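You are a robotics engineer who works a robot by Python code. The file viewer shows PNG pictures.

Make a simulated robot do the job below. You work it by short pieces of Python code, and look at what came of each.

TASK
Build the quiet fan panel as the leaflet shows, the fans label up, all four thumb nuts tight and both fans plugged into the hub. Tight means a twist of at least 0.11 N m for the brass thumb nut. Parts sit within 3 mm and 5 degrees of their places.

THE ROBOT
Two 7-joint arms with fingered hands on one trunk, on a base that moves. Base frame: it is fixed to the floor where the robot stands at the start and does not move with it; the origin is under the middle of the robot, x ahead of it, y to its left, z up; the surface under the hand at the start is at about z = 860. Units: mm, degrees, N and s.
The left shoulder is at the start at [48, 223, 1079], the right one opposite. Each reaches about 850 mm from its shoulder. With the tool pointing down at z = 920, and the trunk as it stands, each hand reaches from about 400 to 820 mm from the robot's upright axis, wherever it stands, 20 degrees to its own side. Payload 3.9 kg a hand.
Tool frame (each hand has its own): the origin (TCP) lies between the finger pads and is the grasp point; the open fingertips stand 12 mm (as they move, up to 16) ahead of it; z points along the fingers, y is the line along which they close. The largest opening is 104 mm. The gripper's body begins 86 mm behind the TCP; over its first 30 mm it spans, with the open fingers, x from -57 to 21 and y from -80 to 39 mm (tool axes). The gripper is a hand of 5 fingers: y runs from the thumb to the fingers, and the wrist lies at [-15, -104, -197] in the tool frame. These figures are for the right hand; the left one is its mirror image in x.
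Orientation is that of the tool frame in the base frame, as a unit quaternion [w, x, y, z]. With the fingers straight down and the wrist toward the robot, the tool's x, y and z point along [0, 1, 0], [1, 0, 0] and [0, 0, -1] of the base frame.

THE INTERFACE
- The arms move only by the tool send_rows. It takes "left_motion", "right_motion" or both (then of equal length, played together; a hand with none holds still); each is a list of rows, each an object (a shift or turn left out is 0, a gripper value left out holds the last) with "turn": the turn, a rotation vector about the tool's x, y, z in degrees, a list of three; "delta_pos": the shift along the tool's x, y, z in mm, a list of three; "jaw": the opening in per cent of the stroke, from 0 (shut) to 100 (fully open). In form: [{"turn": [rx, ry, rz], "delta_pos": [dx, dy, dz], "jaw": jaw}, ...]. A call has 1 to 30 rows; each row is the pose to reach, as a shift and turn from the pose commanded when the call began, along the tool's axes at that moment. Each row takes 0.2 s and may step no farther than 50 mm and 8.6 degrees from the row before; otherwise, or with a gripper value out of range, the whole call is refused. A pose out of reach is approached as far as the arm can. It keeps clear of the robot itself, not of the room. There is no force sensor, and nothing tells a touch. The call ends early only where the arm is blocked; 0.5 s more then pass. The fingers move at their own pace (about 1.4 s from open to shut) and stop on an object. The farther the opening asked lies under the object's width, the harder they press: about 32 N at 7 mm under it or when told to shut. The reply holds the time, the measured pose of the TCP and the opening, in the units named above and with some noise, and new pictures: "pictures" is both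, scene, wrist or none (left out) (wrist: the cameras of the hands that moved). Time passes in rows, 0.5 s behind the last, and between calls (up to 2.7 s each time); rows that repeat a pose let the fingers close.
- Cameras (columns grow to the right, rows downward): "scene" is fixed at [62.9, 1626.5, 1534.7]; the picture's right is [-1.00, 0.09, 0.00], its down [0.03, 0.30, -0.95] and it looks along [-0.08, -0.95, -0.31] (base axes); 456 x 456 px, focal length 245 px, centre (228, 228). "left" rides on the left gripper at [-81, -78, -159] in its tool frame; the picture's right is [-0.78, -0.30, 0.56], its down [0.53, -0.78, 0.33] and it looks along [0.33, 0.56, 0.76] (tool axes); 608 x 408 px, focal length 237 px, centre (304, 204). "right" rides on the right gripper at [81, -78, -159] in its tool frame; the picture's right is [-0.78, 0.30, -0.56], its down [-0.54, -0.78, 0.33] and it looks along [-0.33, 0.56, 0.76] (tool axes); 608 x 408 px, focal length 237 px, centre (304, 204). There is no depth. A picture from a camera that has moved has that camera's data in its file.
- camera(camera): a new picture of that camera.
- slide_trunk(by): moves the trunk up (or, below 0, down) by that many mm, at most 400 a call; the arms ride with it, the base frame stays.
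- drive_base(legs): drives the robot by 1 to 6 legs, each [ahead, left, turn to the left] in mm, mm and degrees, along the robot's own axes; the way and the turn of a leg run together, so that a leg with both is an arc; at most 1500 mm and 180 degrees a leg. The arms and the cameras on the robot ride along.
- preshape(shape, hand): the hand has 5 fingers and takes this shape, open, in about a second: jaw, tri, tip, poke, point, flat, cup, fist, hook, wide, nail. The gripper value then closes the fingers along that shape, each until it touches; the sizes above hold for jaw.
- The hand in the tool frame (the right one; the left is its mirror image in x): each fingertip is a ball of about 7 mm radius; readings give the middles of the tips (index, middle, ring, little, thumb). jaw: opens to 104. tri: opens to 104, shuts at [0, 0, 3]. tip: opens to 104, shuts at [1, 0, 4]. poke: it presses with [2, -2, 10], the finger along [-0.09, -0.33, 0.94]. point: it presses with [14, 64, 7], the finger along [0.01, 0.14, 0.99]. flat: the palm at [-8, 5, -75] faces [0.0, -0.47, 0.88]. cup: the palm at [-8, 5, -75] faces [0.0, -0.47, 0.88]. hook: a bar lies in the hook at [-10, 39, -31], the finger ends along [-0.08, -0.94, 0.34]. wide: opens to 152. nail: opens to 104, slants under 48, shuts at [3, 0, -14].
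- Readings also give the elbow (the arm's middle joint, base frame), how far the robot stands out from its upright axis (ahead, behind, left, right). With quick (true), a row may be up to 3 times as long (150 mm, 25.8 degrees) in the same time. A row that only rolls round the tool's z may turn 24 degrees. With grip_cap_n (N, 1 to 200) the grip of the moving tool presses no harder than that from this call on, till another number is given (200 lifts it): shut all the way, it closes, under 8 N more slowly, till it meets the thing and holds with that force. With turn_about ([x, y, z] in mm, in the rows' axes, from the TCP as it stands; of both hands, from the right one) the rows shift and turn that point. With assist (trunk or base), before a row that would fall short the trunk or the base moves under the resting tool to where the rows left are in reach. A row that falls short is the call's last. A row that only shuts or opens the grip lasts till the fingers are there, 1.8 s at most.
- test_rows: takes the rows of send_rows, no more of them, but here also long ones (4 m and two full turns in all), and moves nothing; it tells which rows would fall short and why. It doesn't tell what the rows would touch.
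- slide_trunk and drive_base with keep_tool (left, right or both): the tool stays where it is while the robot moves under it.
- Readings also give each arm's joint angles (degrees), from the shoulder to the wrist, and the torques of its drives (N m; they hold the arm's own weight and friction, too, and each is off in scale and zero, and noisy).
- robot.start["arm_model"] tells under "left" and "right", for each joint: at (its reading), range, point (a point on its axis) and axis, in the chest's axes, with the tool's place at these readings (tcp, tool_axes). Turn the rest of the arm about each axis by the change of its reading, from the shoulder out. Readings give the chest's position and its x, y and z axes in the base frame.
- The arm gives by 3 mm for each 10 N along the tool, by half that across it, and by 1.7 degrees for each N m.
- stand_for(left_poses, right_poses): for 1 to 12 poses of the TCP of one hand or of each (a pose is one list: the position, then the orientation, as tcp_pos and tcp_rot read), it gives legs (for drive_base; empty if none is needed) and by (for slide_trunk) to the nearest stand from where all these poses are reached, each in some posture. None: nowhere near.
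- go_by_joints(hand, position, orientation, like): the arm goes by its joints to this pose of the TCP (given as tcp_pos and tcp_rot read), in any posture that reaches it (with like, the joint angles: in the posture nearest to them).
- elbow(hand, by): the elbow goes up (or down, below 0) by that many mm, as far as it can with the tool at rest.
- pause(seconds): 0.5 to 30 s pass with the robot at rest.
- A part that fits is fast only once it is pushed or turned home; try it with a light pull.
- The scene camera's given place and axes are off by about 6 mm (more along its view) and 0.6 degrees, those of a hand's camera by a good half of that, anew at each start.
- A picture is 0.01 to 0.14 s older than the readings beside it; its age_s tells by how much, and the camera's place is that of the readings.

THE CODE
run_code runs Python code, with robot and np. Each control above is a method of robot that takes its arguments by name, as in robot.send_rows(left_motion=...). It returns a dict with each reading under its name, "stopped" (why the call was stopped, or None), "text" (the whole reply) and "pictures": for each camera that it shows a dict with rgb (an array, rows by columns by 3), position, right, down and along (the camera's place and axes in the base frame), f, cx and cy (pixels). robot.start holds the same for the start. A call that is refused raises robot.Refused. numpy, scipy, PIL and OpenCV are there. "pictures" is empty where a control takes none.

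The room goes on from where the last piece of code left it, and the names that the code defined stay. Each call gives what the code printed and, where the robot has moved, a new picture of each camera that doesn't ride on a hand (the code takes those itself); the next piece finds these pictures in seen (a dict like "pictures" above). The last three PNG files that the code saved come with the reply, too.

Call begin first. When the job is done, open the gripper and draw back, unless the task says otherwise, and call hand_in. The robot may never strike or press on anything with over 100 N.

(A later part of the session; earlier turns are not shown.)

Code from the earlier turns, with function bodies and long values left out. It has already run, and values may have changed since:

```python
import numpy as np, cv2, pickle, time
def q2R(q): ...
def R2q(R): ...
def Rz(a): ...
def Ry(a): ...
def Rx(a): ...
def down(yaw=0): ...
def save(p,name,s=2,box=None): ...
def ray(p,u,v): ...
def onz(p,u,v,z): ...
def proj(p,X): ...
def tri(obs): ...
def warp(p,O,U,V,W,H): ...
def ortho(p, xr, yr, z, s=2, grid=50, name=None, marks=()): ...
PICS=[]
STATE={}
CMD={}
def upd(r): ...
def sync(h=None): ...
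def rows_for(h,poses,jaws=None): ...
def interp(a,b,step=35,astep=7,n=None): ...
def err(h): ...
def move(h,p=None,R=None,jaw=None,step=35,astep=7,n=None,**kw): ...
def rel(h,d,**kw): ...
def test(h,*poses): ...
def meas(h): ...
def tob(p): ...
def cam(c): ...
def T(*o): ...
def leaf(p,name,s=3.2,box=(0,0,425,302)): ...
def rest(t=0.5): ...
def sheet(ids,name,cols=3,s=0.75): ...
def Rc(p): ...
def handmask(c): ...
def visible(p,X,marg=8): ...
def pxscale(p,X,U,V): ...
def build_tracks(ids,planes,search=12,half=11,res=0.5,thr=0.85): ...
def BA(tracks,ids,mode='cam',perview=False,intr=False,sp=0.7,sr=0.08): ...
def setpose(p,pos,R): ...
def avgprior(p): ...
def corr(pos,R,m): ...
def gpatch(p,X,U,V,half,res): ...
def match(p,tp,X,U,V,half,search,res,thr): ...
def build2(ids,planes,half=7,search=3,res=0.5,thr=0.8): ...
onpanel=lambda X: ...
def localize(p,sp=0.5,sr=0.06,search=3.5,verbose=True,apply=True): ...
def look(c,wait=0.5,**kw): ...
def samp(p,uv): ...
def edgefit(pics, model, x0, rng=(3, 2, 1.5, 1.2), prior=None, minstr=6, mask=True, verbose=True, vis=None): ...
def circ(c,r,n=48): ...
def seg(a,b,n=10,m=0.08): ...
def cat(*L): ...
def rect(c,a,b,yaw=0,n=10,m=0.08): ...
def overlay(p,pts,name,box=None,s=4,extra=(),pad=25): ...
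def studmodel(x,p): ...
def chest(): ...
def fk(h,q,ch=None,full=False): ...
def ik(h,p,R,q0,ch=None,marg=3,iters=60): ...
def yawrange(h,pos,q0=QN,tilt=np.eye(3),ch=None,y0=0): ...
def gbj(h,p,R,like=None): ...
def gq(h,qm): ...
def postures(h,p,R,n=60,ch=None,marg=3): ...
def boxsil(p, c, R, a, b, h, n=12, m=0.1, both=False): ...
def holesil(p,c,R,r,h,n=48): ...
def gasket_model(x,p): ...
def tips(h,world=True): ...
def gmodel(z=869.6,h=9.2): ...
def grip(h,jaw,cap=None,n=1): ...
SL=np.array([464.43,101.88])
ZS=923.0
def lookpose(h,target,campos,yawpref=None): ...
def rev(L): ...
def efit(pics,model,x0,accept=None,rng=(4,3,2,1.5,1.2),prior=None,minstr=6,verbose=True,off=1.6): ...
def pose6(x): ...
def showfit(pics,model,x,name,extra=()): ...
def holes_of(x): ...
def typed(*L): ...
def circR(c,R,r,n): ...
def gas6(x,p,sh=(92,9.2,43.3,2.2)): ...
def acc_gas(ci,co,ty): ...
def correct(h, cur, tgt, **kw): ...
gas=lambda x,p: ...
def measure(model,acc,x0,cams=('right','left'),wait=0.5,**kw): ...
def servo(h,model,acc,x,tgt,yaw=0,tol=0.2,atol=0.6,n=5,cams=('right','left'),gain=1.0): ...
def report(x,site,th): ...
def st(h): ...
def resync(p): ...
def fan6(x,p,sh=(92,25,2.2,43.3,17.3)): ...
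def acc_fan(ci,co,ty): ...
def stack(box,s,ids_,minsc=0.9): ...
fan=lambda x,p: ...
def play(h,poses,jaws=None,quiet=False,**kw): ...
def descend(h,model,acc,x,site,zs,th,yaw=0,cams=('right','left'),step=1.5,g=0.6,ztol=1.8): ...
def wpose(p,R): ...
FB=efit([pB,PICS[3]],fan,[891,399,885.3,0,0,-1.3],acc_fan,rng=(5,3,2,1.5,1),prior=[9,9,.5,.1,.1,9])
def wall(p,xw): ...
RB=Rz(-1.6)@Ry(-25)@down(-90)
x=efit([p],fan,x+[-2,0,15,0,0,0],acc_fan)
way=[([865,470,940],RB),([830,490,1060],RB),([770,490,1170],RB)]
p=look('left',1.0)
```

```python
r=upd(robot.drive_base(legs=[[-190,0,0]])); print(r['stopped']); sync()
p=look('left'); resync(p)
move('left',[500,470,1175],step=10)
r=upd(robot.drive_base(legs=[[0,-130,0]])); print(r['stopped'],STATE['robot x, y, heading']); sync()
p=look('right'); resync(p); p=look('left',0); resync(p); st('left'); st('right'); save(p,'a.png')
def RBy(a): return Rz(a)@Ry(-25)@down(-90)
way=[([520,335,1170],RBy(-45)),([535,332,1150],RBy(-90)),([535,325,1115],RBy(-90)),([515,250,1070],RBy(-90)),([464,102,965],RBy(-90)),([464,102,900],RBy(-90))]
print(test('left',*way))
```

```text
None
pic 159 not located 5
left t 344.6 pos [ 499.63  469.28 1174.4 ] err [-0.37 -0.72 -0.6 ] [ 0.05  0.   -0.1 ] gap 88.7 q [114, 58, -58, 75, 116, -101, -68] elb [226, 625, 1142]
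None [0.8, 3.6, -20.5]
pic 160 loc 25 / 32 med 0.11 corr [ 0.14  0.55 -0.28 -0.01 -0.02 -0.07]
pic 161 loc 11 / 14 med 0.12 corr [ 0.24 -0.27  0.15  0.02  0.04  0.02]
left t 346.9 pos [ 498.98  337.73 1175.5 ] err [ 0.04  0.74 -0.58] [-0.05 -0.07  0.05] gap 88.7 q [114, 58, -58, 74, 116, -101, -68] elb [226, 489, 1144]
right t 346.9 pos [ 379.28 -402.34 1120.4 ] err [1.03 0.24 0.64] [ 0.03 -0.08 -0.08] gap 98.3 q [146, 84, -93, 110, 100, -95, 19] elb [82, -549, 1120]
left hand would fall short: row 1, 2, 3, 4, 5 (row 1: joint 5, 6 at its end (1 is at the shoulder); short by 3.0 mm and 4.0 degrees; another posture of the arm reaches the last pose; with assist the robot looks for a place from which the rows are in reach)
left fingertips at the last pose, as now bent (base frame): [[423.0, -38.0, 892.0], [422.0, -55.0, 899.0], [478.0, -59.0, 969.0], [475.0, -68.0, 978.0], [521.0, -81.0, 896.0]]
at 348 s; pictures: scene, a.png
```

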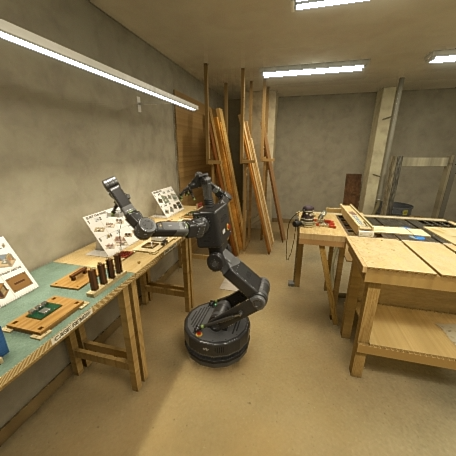

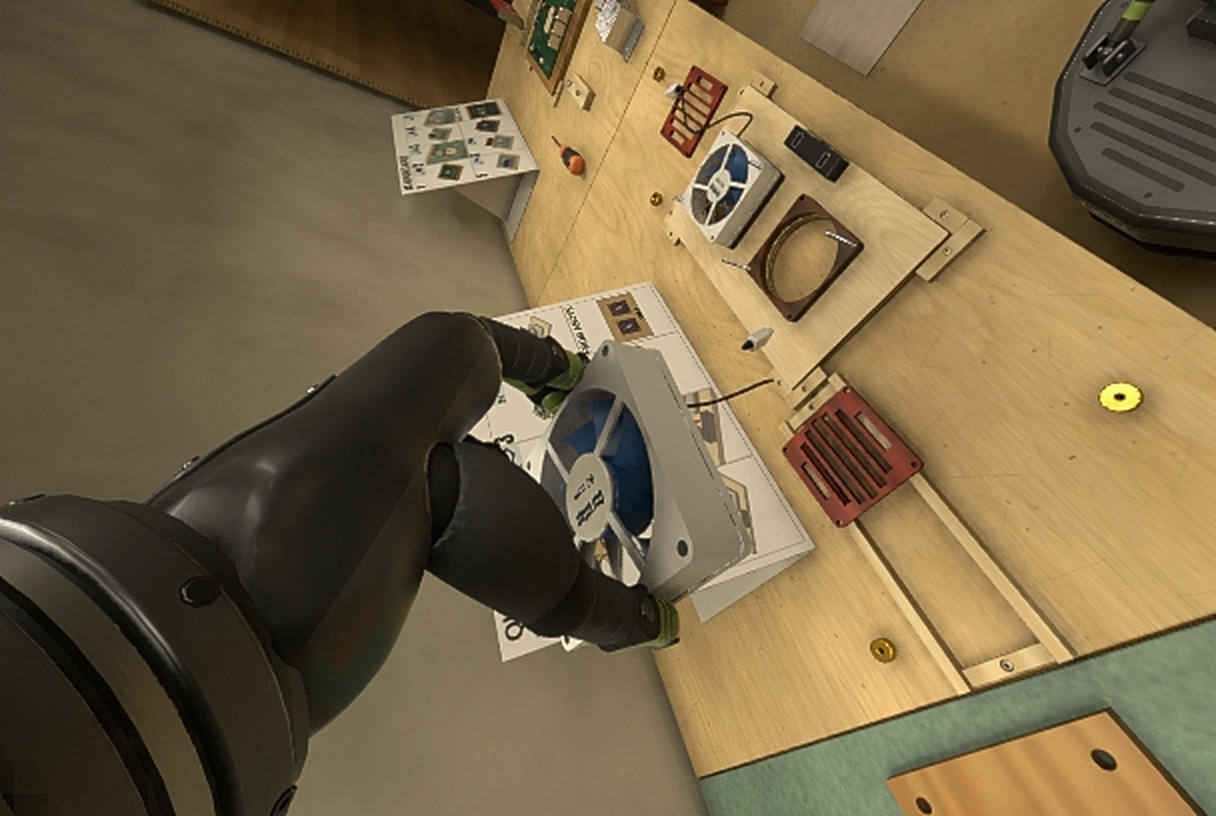

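```python
ims=[]
for k in range(6):
    p=look('left',0.6,verbose=False); ims.append(p['rgb'][130:260,320:470])
save(np.concatenate([np.concatenate(ims[:3],1),np.concatenate(ims[3:],1)],0),'a.png',3)
```

```text
at 354 s; pictures: scene, a.png
```

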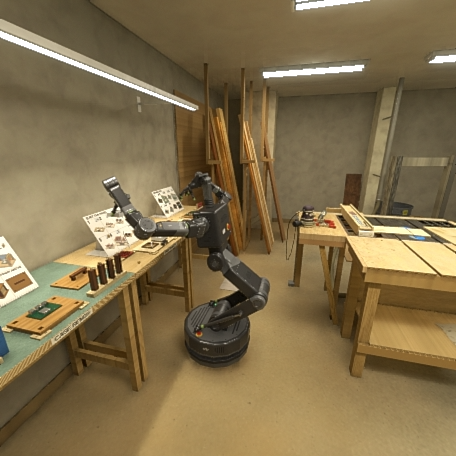

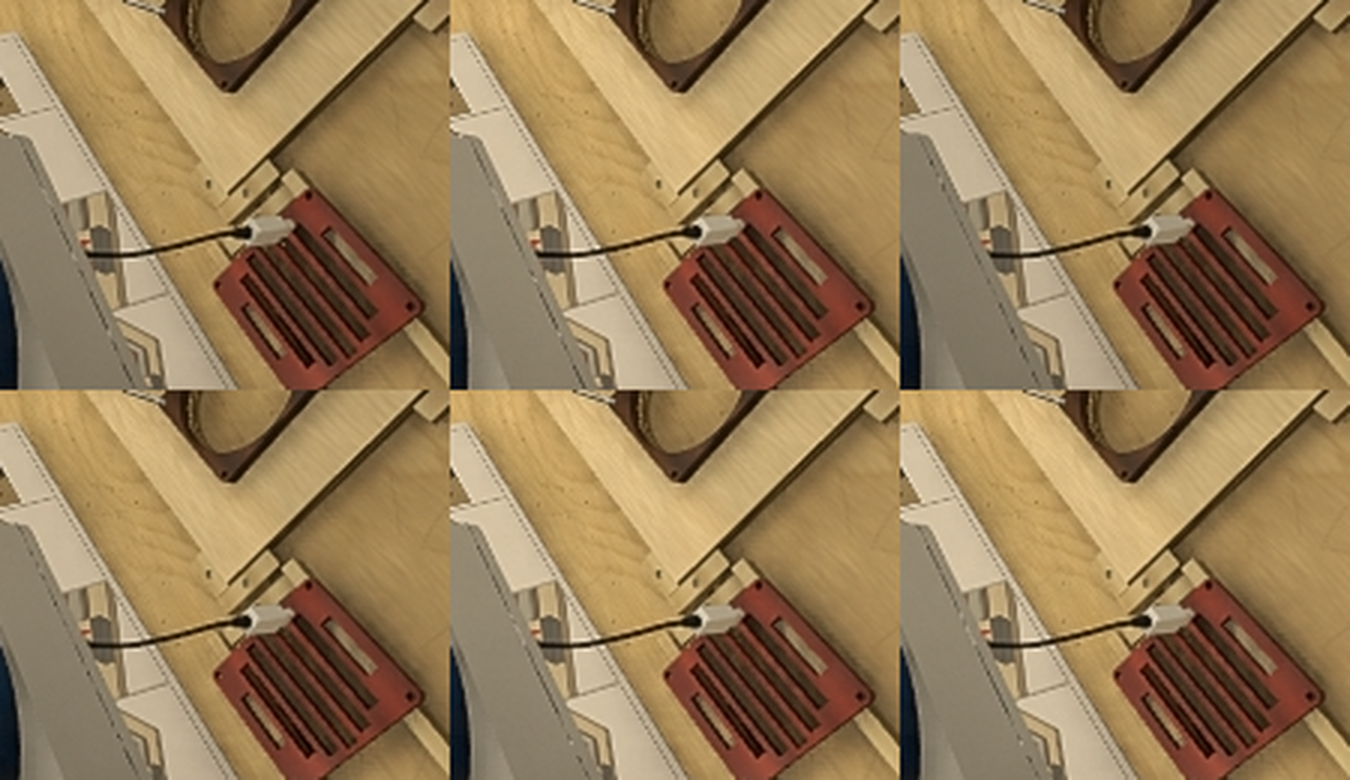

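```python
x=efit([p],fan,[p['pt'][0]+4,p['pt'][1],p['pt'][2]+9,0,0,-2],acc_fan,rng=(5,3,2,1.5,1)); print(p['pt'])
resync(p)
way=[([470,380,1170],RBy(-25)),([450,392,1135],RBy(-38)),([452,385,1115],RBy(-40)),([462,335,1080],RBy(-52)),([470,270,1045],RBy(-65)),([470,190,1005],RBy(-80)),([464,102,965],RBy(-88)),([464,102,900],RBy(-88))]
print(test('left',*way))
q=np.array(STATE['left_joint angles'])
for w in way:
    q,ok=ik('left',np.array(w[0],float),w[1],q); print(ok,np.round(q),np.round(fk('left',q,None,True)[2][[3,5]]).tolist())
```

```text
fit [ 502.21  339.   1184.55    1.54   -0.1    -1.79] n [107] med 0.24 inl 0.81 sd [0.27 0.16 0.2  0.11 0.11 0.12]
[ 498.97  337.23 1175.97]
every row is in reach
left fingertips at the last pose, as now bent (base frame): [[422.0, -40.0, 892.0], [422.0, -57.0, 899.0], [478.0, -59.0, 969.0], [475.0, -68.0, 979.0], [522.0, -79.0, 896.0]]
True [ 126.   59.  -80.   62.  134. -112.  -96.] [[210.0, 496.0, 1171.0], [451.0, 504.0, 1355.0]]
True [ 142.   61. -114.   63.  149. -112. -117.] [[183.0, 501.0, 1197.0], [459.0, 517.0, 1320.0]]
True [ 140.   61. -114.   66.  149. -110. -119.] [[184.0, 504.0, 1189.0], [466.0, 510.0, 1300.0]]
True [ 134.   57. -114.   70.  150. -108. -127.] [[211.0, 490.0, 1187.0], [501.0, 454.0, 1265.0]]
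True [ 128.   50. -113.   73.  151. -106. -134.] [[248.0, 463.0, 1186.0], [535.0, 377.0, 1230.0]]
True [ 122.   40. -111.   74.  151. -103. -142.] [[293.0, 419.0, 1182.0], [561.0, 277.0, 1190.0]]
True [ 117.   29. -110.   75.  151.  -97. -143.] [[331.0, 366.0, 1171.0], [566.0, 175.0, 1150.0]]
True [ 111.   29. -112.   76.  147.  -91. -147.] [[338.0, 367.0, 1142.0], [566.0, 175.0, 1085.0]]
at 354 s; pictures: scene
```

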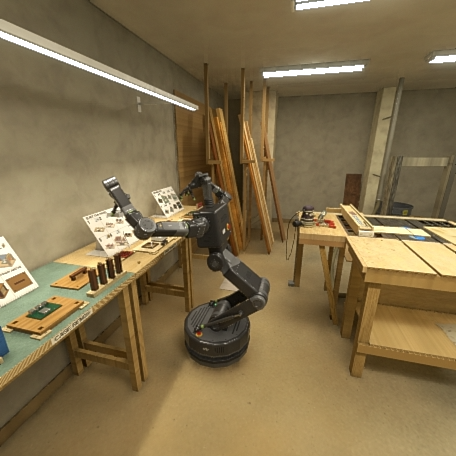

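```python
move('right',[470,-200,1060],down(30),jaw=0)
move('right',[470,-30,1020],Rx(15)@down(55))
move('left',*way[0],step=8,astep=3)
move('left',[455,392,1140],RBy(-38),step=6,astep=3)
pl=look('left',1.5); pr=look('right',0); save(pl,'a.png'); save(pr,'b.png')
```

```text
right t 356.6 pos [ 469.85 -202.09 1058.8 ] err [-0.15 -2.09 -1.2 ] [-0.08 -0.22 -0.02] gap 59.4 q [129, 59, -96, 113, 98, -69, 26] elb [200, -498, 1182]
right t 358.2 pos [ 469.23  -31.09 1021.1 ] err [-0.77 -1.09  1.1 ] [ 0.04 -0.23 -0.07] gap 34.2 q [114, 45, -91, 111, 101, -45, 16] elb [281, -443, 1153]
left t 361.6 pos [ 468.93  381.7  1171.  ] err [-1.07  1.7   1.  ] [-0.09 -0.09  0.32] gap 89.9 q [120, 59, -69, 62, 129, -115, -93] elb [218, 491, 1160]
left t 363.5 pos [ 454.78  391.34 1141.3 ] err [-0.22 -0.66  1.3 ] [0.14 0.27 0.08] gap 89.8 q [130, 61, -96, 61, 142, -116, -113] elb [198, 500, 1183]
pic 168 loc 24 / 25 med 0.08 corr [ 0.31  0.01 -0.04  0.    0.04 -0.  ]
pic 169 loc 76 / 80 med 0.11 corr [-0.18  0.43 -0.52  0.03  0.01 -0.02]
at 365 s; pictures: scene, a.png, b.png
```

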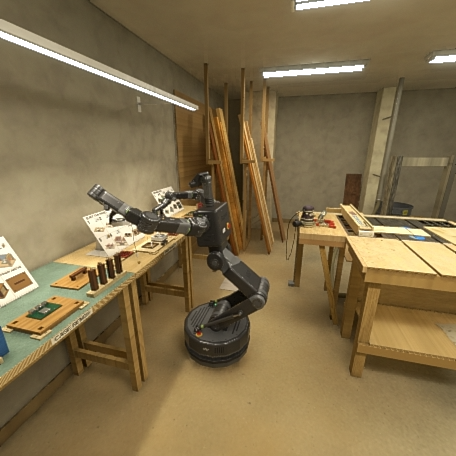

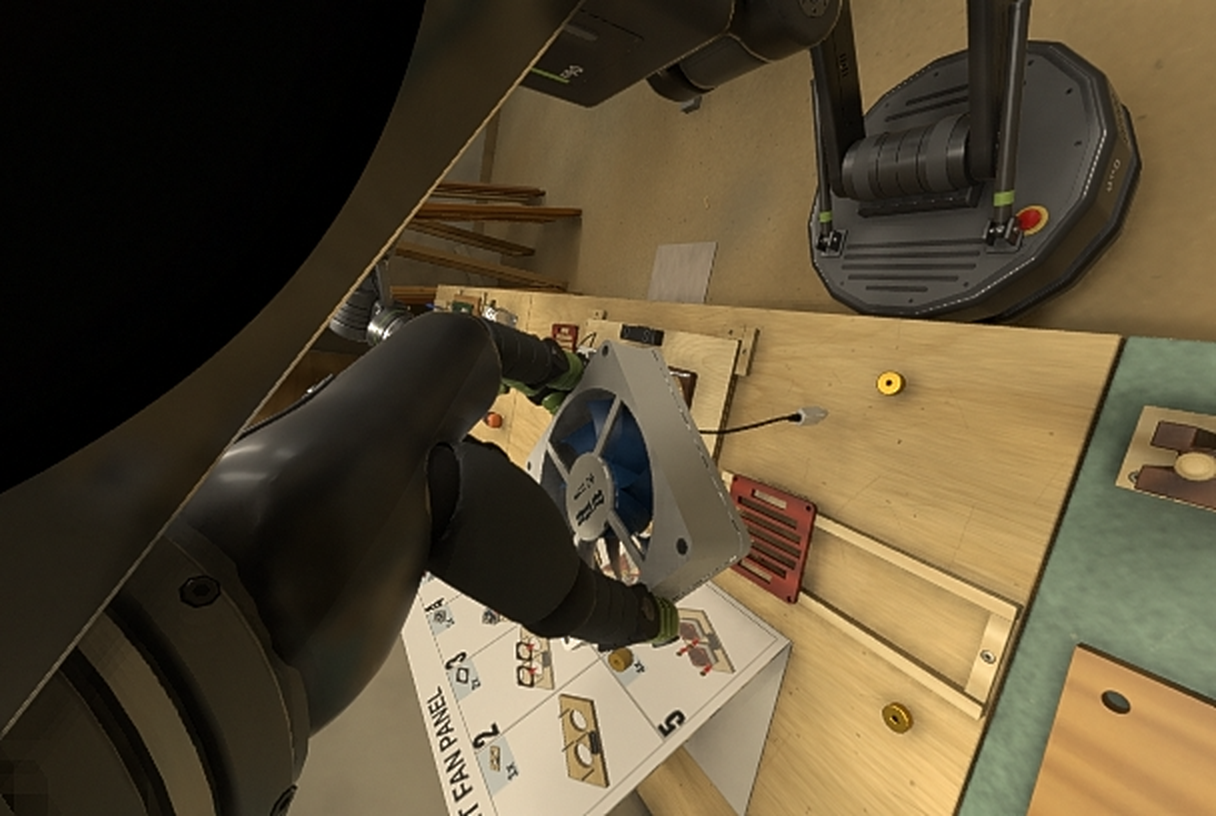

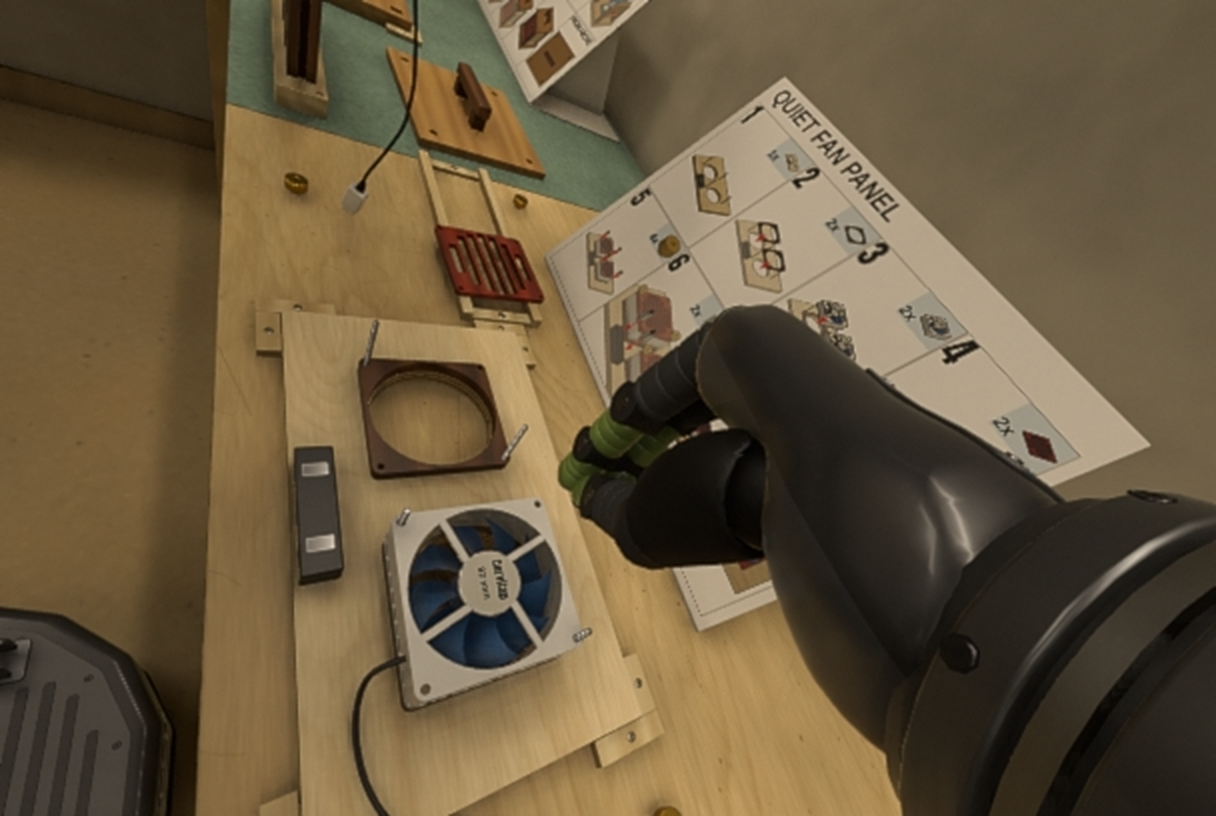

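```python
Xp,res=tri([(pl,412,207),(pr,175,106)]); print(Xp,res)
dx=415-Xp[0]; zt=1141-(Xp[2]-860.4)
way=[([455+dx,394,zt+3],RBy(-38)),([455+dx,375,zt-12],RBy(-44)),([458,335,1080],RBy(-54)),([462,270,1048],RBy(-68)),([464,190,1008],RBy(-82)),([464,106,965],RBy(-88))]
ps=[];cur=CMD['left']
for w in way:
    ps+=interp(cur,(np.array(w[0],float),w[1]),10,3); cur=ps[-1]
k=len(ps)//2
play('left',ps[:k])
pr=look('right',0.5); save(pr,'a.png')
move('right',[490,-85,1010],down(50))
play('left',ps[k:])
pl=look('left'); pr=look('right',0); save(pl,'b.png'); save(pr,'c.png')
```

```text
[426.18 312.   879.92] [[-0.2, 0.5], [-0.6, -0.1]]
left t 369.8 pos [ 460.78  271.36 1047.2 ] err [-1.22  1.36 -0.8 ] [-0.08  0.23 -0.15] gap 89.2 q [120, 52, -99, 74, 146, -110, -131] elb [249, 467, 1163]
pic 170 loc 75 / 78 med 0.09 corr [ 0.11  0.26 -0.41  0.02  0.01 -0.01]
right t 371.6 pos [ 489.14  -84.61 1011.4 ] err [-0.86  0.39  1.4 ] [ 0.34 -0.06 -0.1 ] gap 0.0 q [122, 43, -98, 107, 100, -57, 15] elb [274, -437, 1182]
left t 376.5 pos [463.76 107.61 964.8 ] err [-0.24  1.61 -0.2 ] [-0.1  -0.17  0.04] gap 88.5 q [109, 32, -99, 76, 143, -100, -139] elb [329, 377, 1145]
pic 171 loc 13 / 27 med 0.4 corr [ 0.46 -0.54  0.34  0.02  0.07 -0.1 ]
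pic 172 loc 146 / 155 med 0.11 corr [ 0.28  0.55  0.41  0.01  0.04 -0.02]
at 377 s; pictures: scene, a.png, b.png, c.png
```

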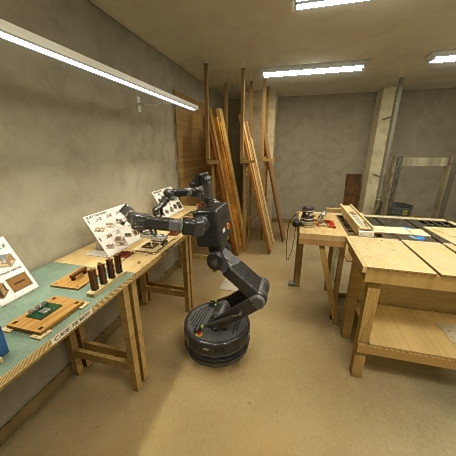

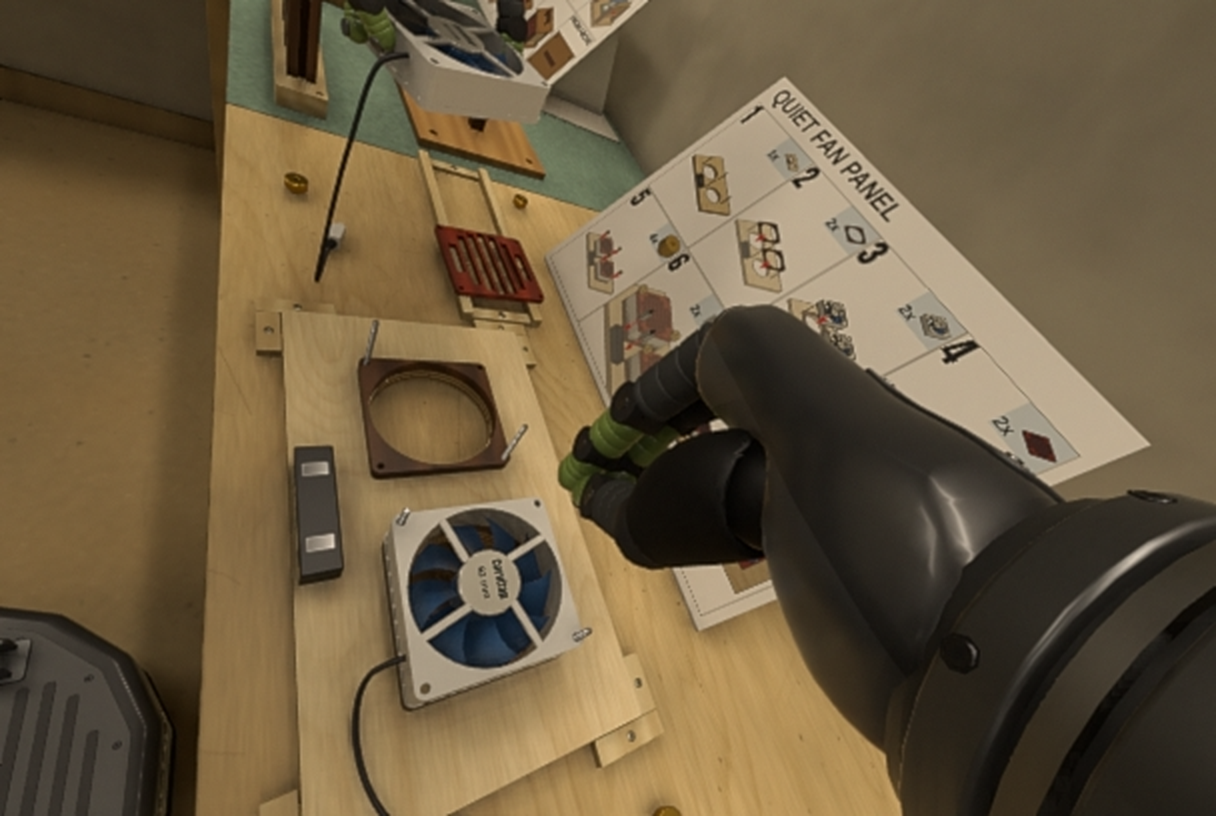

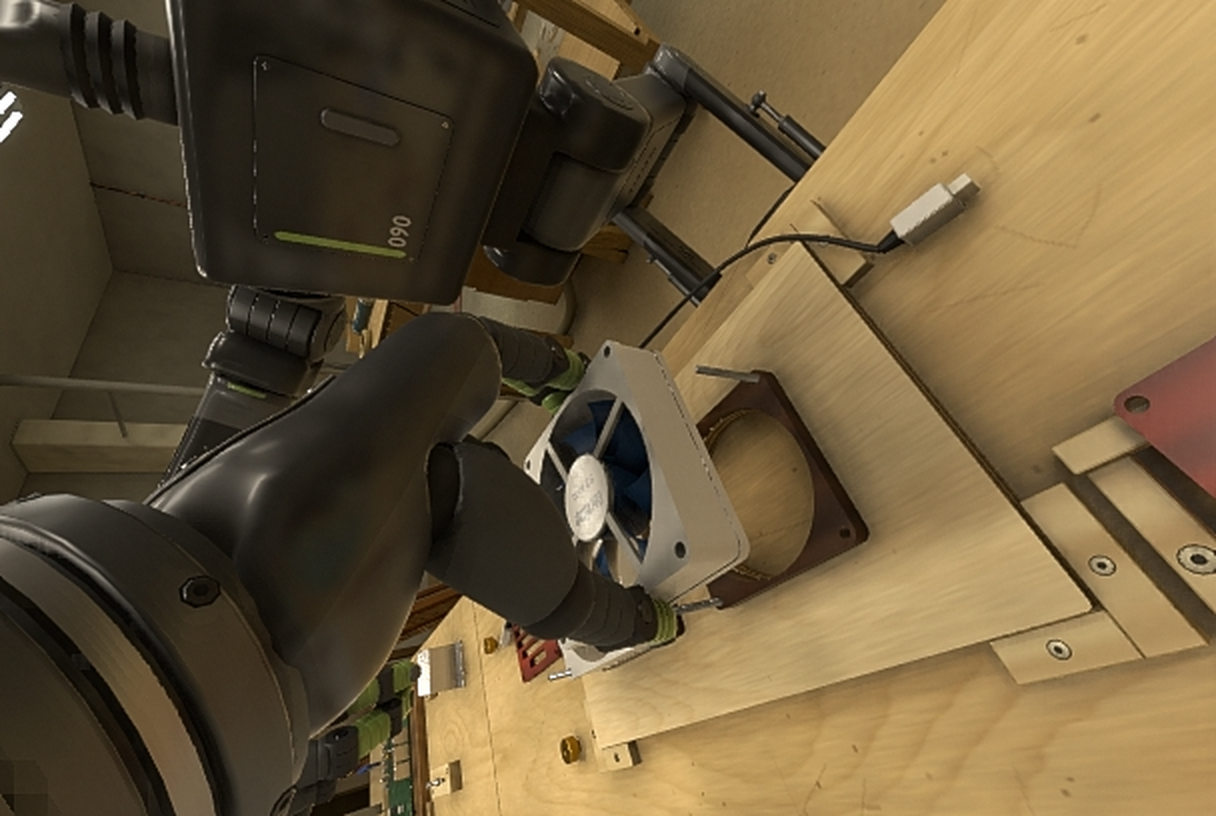

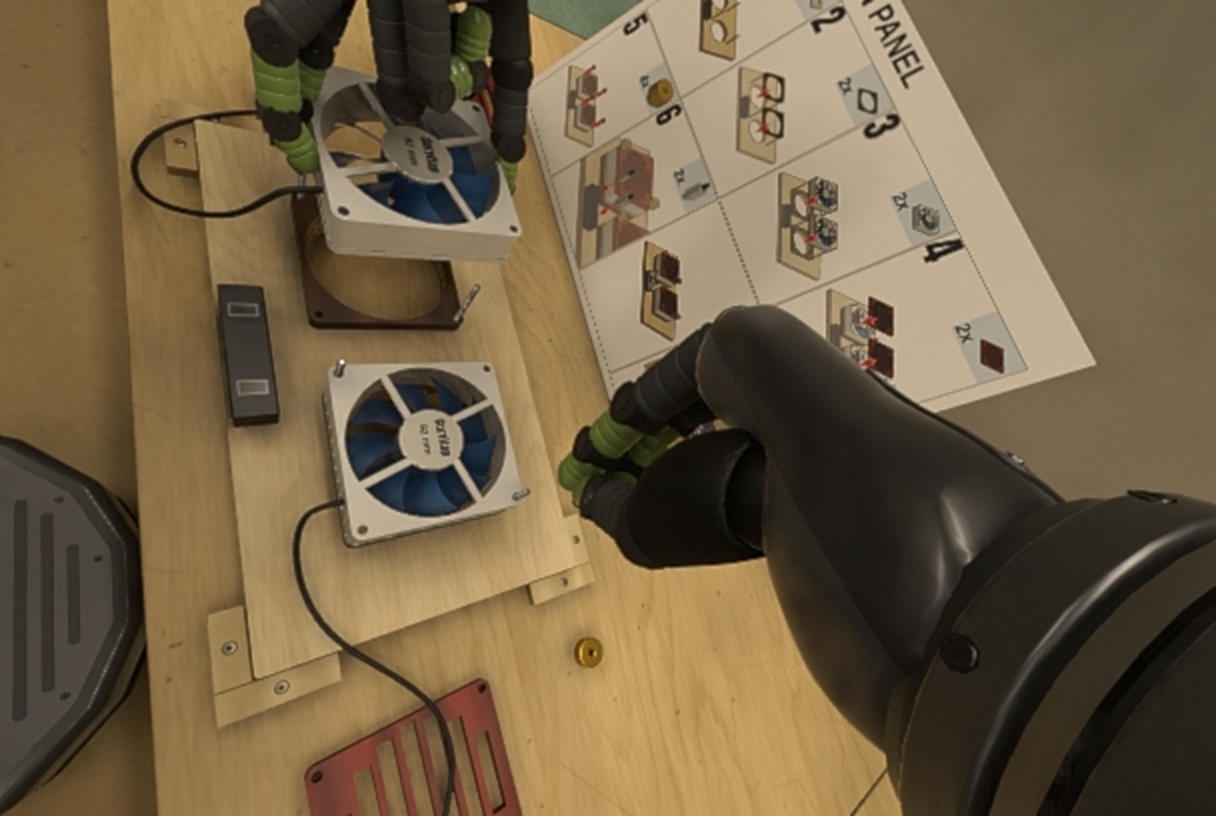

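```python
x0=[pl['pt'][0],pl['pt'][1]-4,pl['pt'][2]+8.6,0,0,0]
x=efit([pr,pl],fan,x0,acc_fan,rng=(5,3,2,1.5,1.2,1))
efit([pr],fan,x,acc_fan,rng=(1.5,1));efit([pl],fan,x,acc_fan,rng=(1.5,1))
correct('left',pose6(x),(np.array([*SL,ZS+4+24.8]),np.eye(3)),step=4)
x=measure(fan,acc_fan,[*SL,ZS+28.8,0,0,0]); report(x,SL,24.8); showfit(measure.ps,fan,x,'a.png')
for p in measure.ps: print(p['nloc']); report(efit([p],fan,x,acc_fan,rng=(1.5,1)),SL,24.8)
```

```text
fit [464.79 104.17 974.21  -0.83  -2.14   1.62] n [106, 124] med 0.12 inl 0.93 sd [0.05 0.06 0.04 0.08 0.06 0.07]
fit [464.84 104.17 974.    -1.19  -2.16   1.54] n [109] med 0.1 inl 0.94 sd [0.27 0.38 0.56 0.28 0.28 0.23]
fit [464.41 103.68 973.79  -0.84  -2.05   1.6 ] n [121] med 0.16 inl 0.86 sd [0.16 0.25 0.22 0.11 0.13 0.1 ]
left t 378.6 pos [462.77 104.48 941.5 ] err [-0.58  0.61 -1.15] [-0.1  -0.09  0.21] gap 87.9 q [106, 30, -99, 74, 142, -102, -140] elb [337, 365, 1134]
fit [463.49 101.11 951.59   0.39   0.33   0.88] n [95, 99] med 0.13 inl 0.94 sd [0.05 0.07 0.04 0.1  0.07 0.07]
   holes vs studs [ -1.71  -1.24 927.31] [ -0.45   0.04 926.27]
146
fit [463.61 101.26 950.99  -0.21   0.24   0.73] n [99] med 0.1 inl 0.95 sd [0.37 0.5  0.99 0.65 0.43 0.29]
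   holes vs studs [ -1.44  -1.24 926.22] [ -0.4   -0.18 926.16]
7
fit [463.39 100.62 951.35   0.18   0.37   1.09] n [101] med 0.12 inl 0.88 sd [0.16 0.24 0.2  0.1  0.11 0.09]
   holes vs studs [ -1.97  -1.97 926.95] [ -0.43  -0.39 926.15]
at 379 s; pictures: scene, a.png
```

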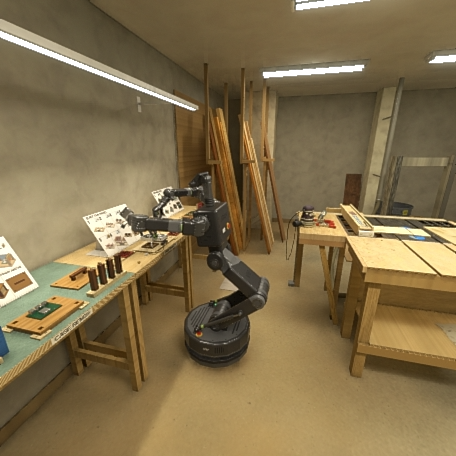

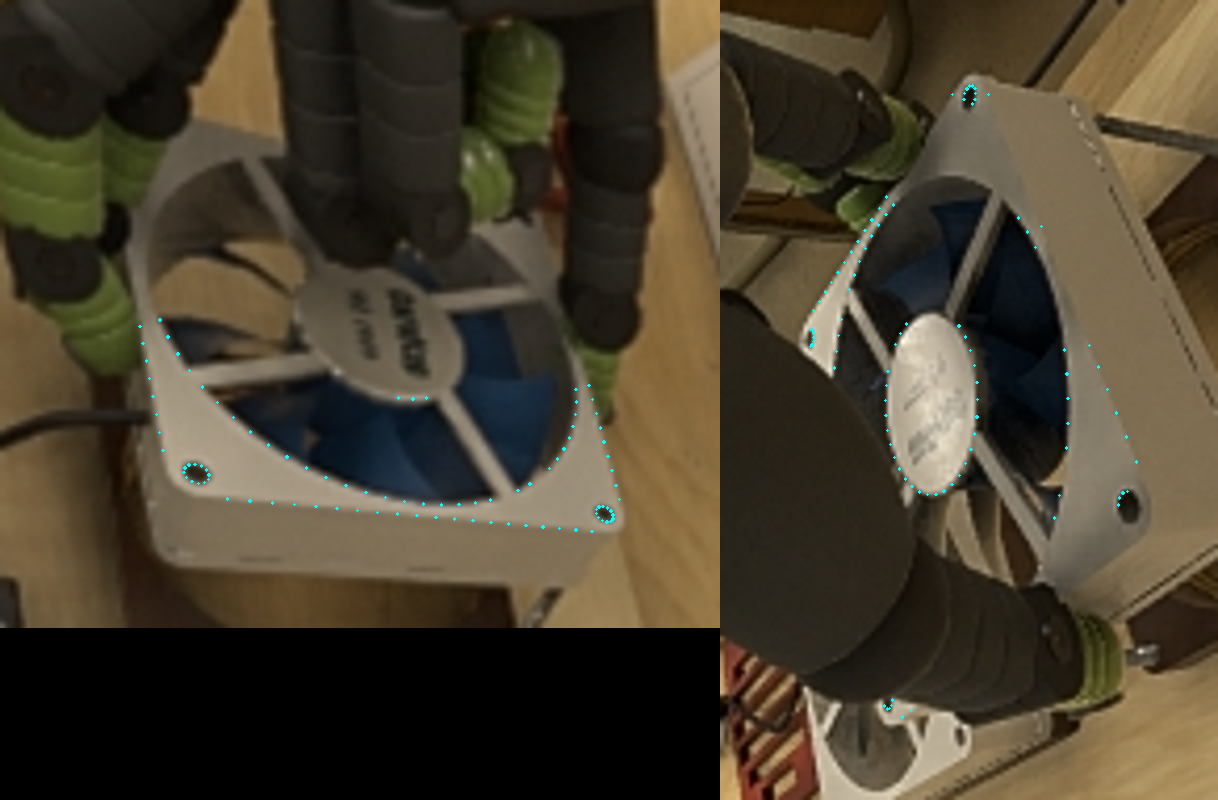

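```python
x=descend('left',fan,acc_fan,x,SL,[950,949],24.8,g=0.85)
x=descend('left',fan,acc_fan,x,SL,[947.5,945,942,936,926,916,910,907.3],24.8)
showfit(measure.ps,fan,x,'a.png'); st('left'); save(measure.ps[0],'b.png')
```

```text
fit [464.06 100.98 949.92   0.05   0.01  -0.93] n [104, 112] med 0.14 inl 0.94 sd [0.05 0.06 0.04 0.09 0.07 0.06]
   holes vs studs [  0.3   -0.22 925.16] [ -1.05  -1.55 925.08]
fit [464.83 102.8  948.59   0.06   0.05  -0.2 ] n [100, 111] med 0.13 inl 0.94 sd [0.05 0.06 0.04 0.08 0.07 0.07]
   holes vs studs [  0.52   1.08 923.87] [  0.24   0.8  923.72]
fit [465.11 102.58 947.2   -0.06   0.24   0.19] n [104, 102] med 0.14 inl 0.91 sd [0.05 0.07 0.04 0.1  0.07 0.07]
   holes vs studs [  0.44   0.53 922.53] [  0.7    0.8  922.27]
fit [464.95 102.21 945.56   0.03  -0.03   0.38] n [98, 78] med 0.12 inl 0.9 sd [0.06 0.07 0.07 0.15 0.08 0.09]
   holes vs studs [  0.26   0.07 920.76] [  0.81   0.62 920.76]
fit [464.83 102.19 941.79  -0.02   0.     0.48] n [102, 97] med 0.12 inl 0.91 sd [0.05 0.06 0.04 0.09 0.07 0.07]
   holes vs studs [  0.05  -0.05 916.98] [  0.74   0.65 917.  ]
fit [464.69 101.91 936.4   -0.03  -0.07   0.44] n [91, 75] med 0.13 inl 0.93 sd [0.05 0.07 0.06 0.13 0.08 0.07]
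   holes vs studs [ -0.03  -0.3  911.54] [  0.6    0.33 911.67]
fit [464.47 101.26 926.32   0.27  -0.04   0.04] n [99, 90] med 0.13 inl 0.94 sd [0.05 0.07 0.05 0.11 0.08 0.07]
   holes vs studs [  0.02  -0.53 901.69] [  0.08  -0.47 901.36]
fit [464.6  101.68 915.93   0.36  -0.21  -0.67] n [94, 79] med 0.15 inl 0.95 sd [0.05 0.09 0.05 0.16 0.11 0.09]
   holes vs studs [  0.75   0.44 891.24] [ -0.22  -0.52 891.02]
fit [464.18 102.27 909.55   0.5    0.11  -0.21] n [90, 85] med 0.13 inl 0.9 sd [0.05 0.08 0.05 0.14 0.1  0.07]
   holes vs studs [ -0.15   0.75 885.19] [ -0.44   0.46 884.31]
fit [464.54 101.6  907.73   0.26   0.46   0.3 ] n [92, 66] med 0.12 inl 0.88 sd [0.06 0.07 0.08 0.15 0.1  0.1 ]
   holes vs studs [ -0.3   -0.38 883.45] [  0.12   0.05 882.42]
left t 394.6 pos [463.56 105.83 899.1 ] err [0.38 1.79 0.54] [0.1  0.16 0.02] gap 86.6 q [104, 30, -101, 74, 141, -98, -144] elb [340, 365, 1112]
at 395 s; pictures: scene, a.png, b.png
```

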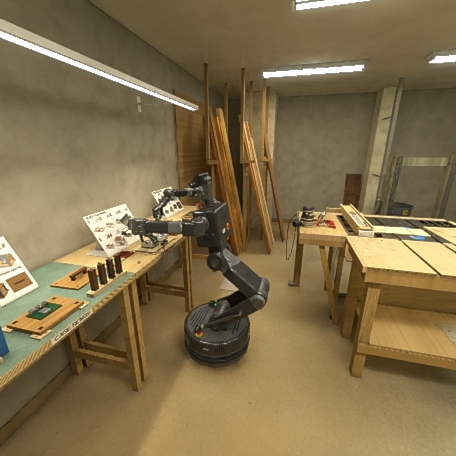

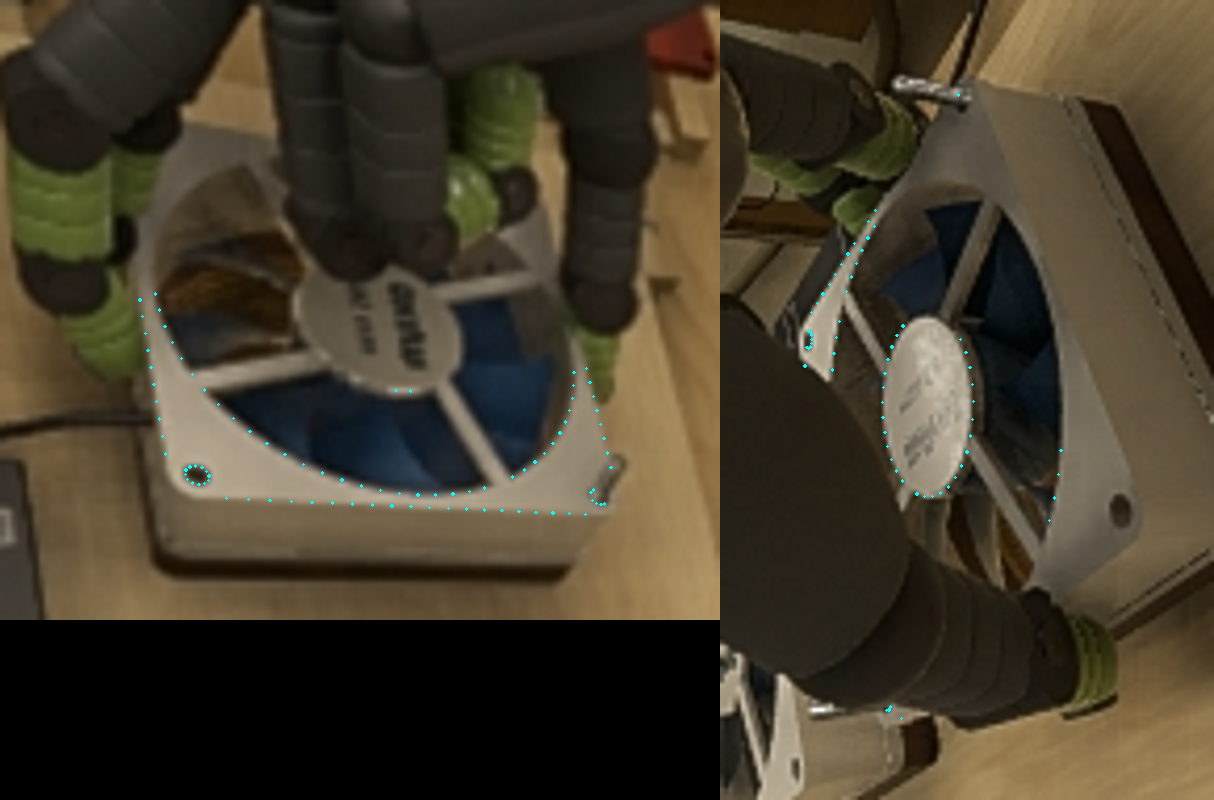

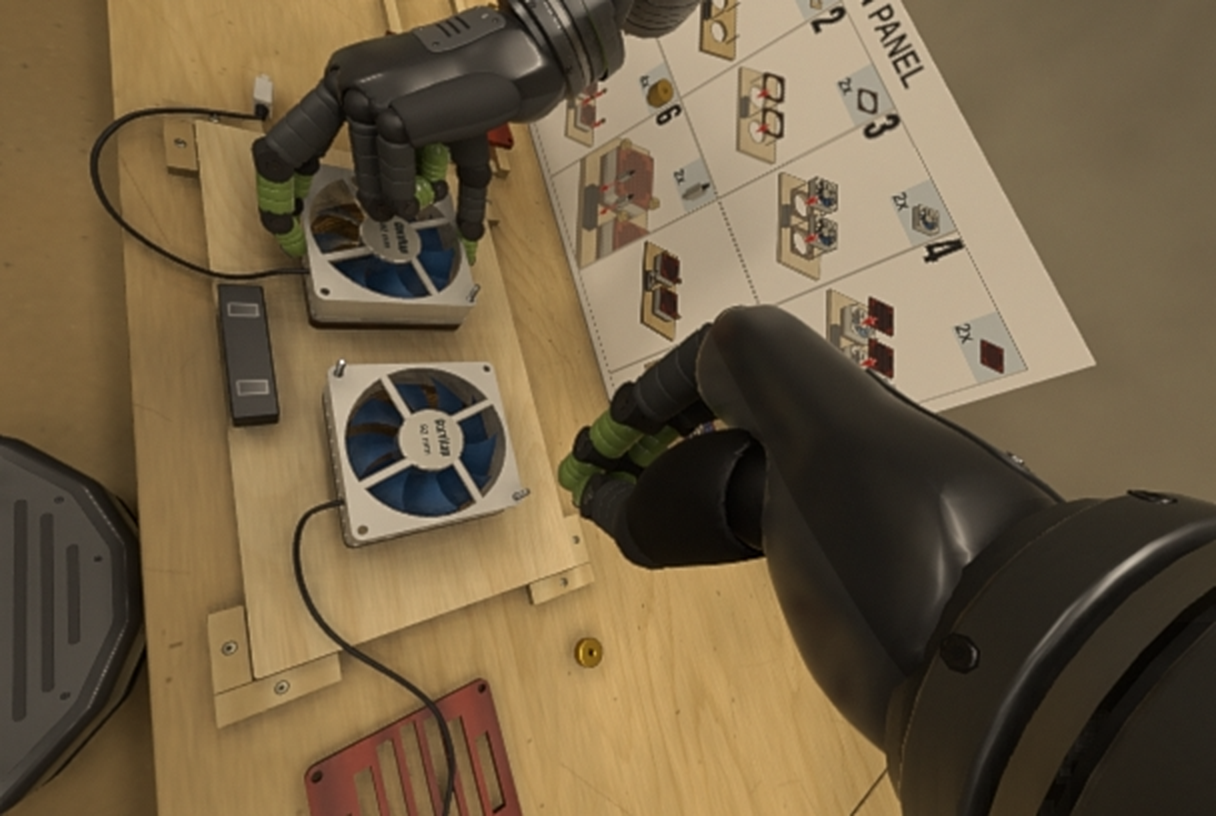

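```python
grip('left',100)
rel('left',[0,0,70],step=10)
x=measure(fan,acc_fan,x); report(x,SL,24.8)
move('left',[470,250,1000],down(-90))
move('left',[520,330,990],down(-20))
pl=look('left'); save(pl,'a.png')
ortho(pl,(480,640),(190,350),885,5,grid=20,name='b.png')
ortho(PICS[149],(360,520),(-350,-150),865,5,grid=20,name='c.png')
```

```text
left t 399.8 pos [463.5 105.7 899.2] err [0.32 1.67 0.64] [-0.11  0.31  0.06] gap 94.8 q [104, 30, -101, 74, 141, -98, -144] elb [340, 365, 1112]
   tips [[-9.4, 57.7, 2.0], [8.0, 58.9, 3.6], [24.8, -7.1, -54.7], [35.3, -8.3, -62.0], [0.1, -59.3, 1.1]]
left t 401.7 pos [462.9  105.59 969.3 ] err [-0.28  1.56  0.74] [-0.22  0.14  0.2 ] gap 94.8 q [109, 30, -98, 73, 144, -104, -139] elb [337, 364, 1142]
fit [465.16 101.22 907.38   0.     0.04   0.07] n [201, 211] med 0.12 inl 0.96 sd [0.03 0.03 0.04 0.06 0.07 0.06]
   holes vs studs [  0.66  -0.71 882.61] [  0.76  -0.61 882.55]
left t 406.7 pos [469.36 250.11 998.8 ] err [-0.64  0.11 -1.2 ] [-0.07 -0.25  0.08] gap 94.8 q [129, 58, -115, 92, 139, -74, -64] elb [210, 490, 1178]
left t 409.4 pos [519.48 330.82 989.2 ] err [-0.52  0.82 -0.8 ] [-0.32 -0.16 -0.2 ] gap 94.8 q [142, 68, -125, 104, 98, -56, 13] elb [157, 520, 1168]
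pic 197 loc 125 / 135 med 0.12 corr [-0.22 -0.57 -0.4   0.06 -0.03  0.03]
at 410 s; pictures: scene, a.png, b.png, c.png
```

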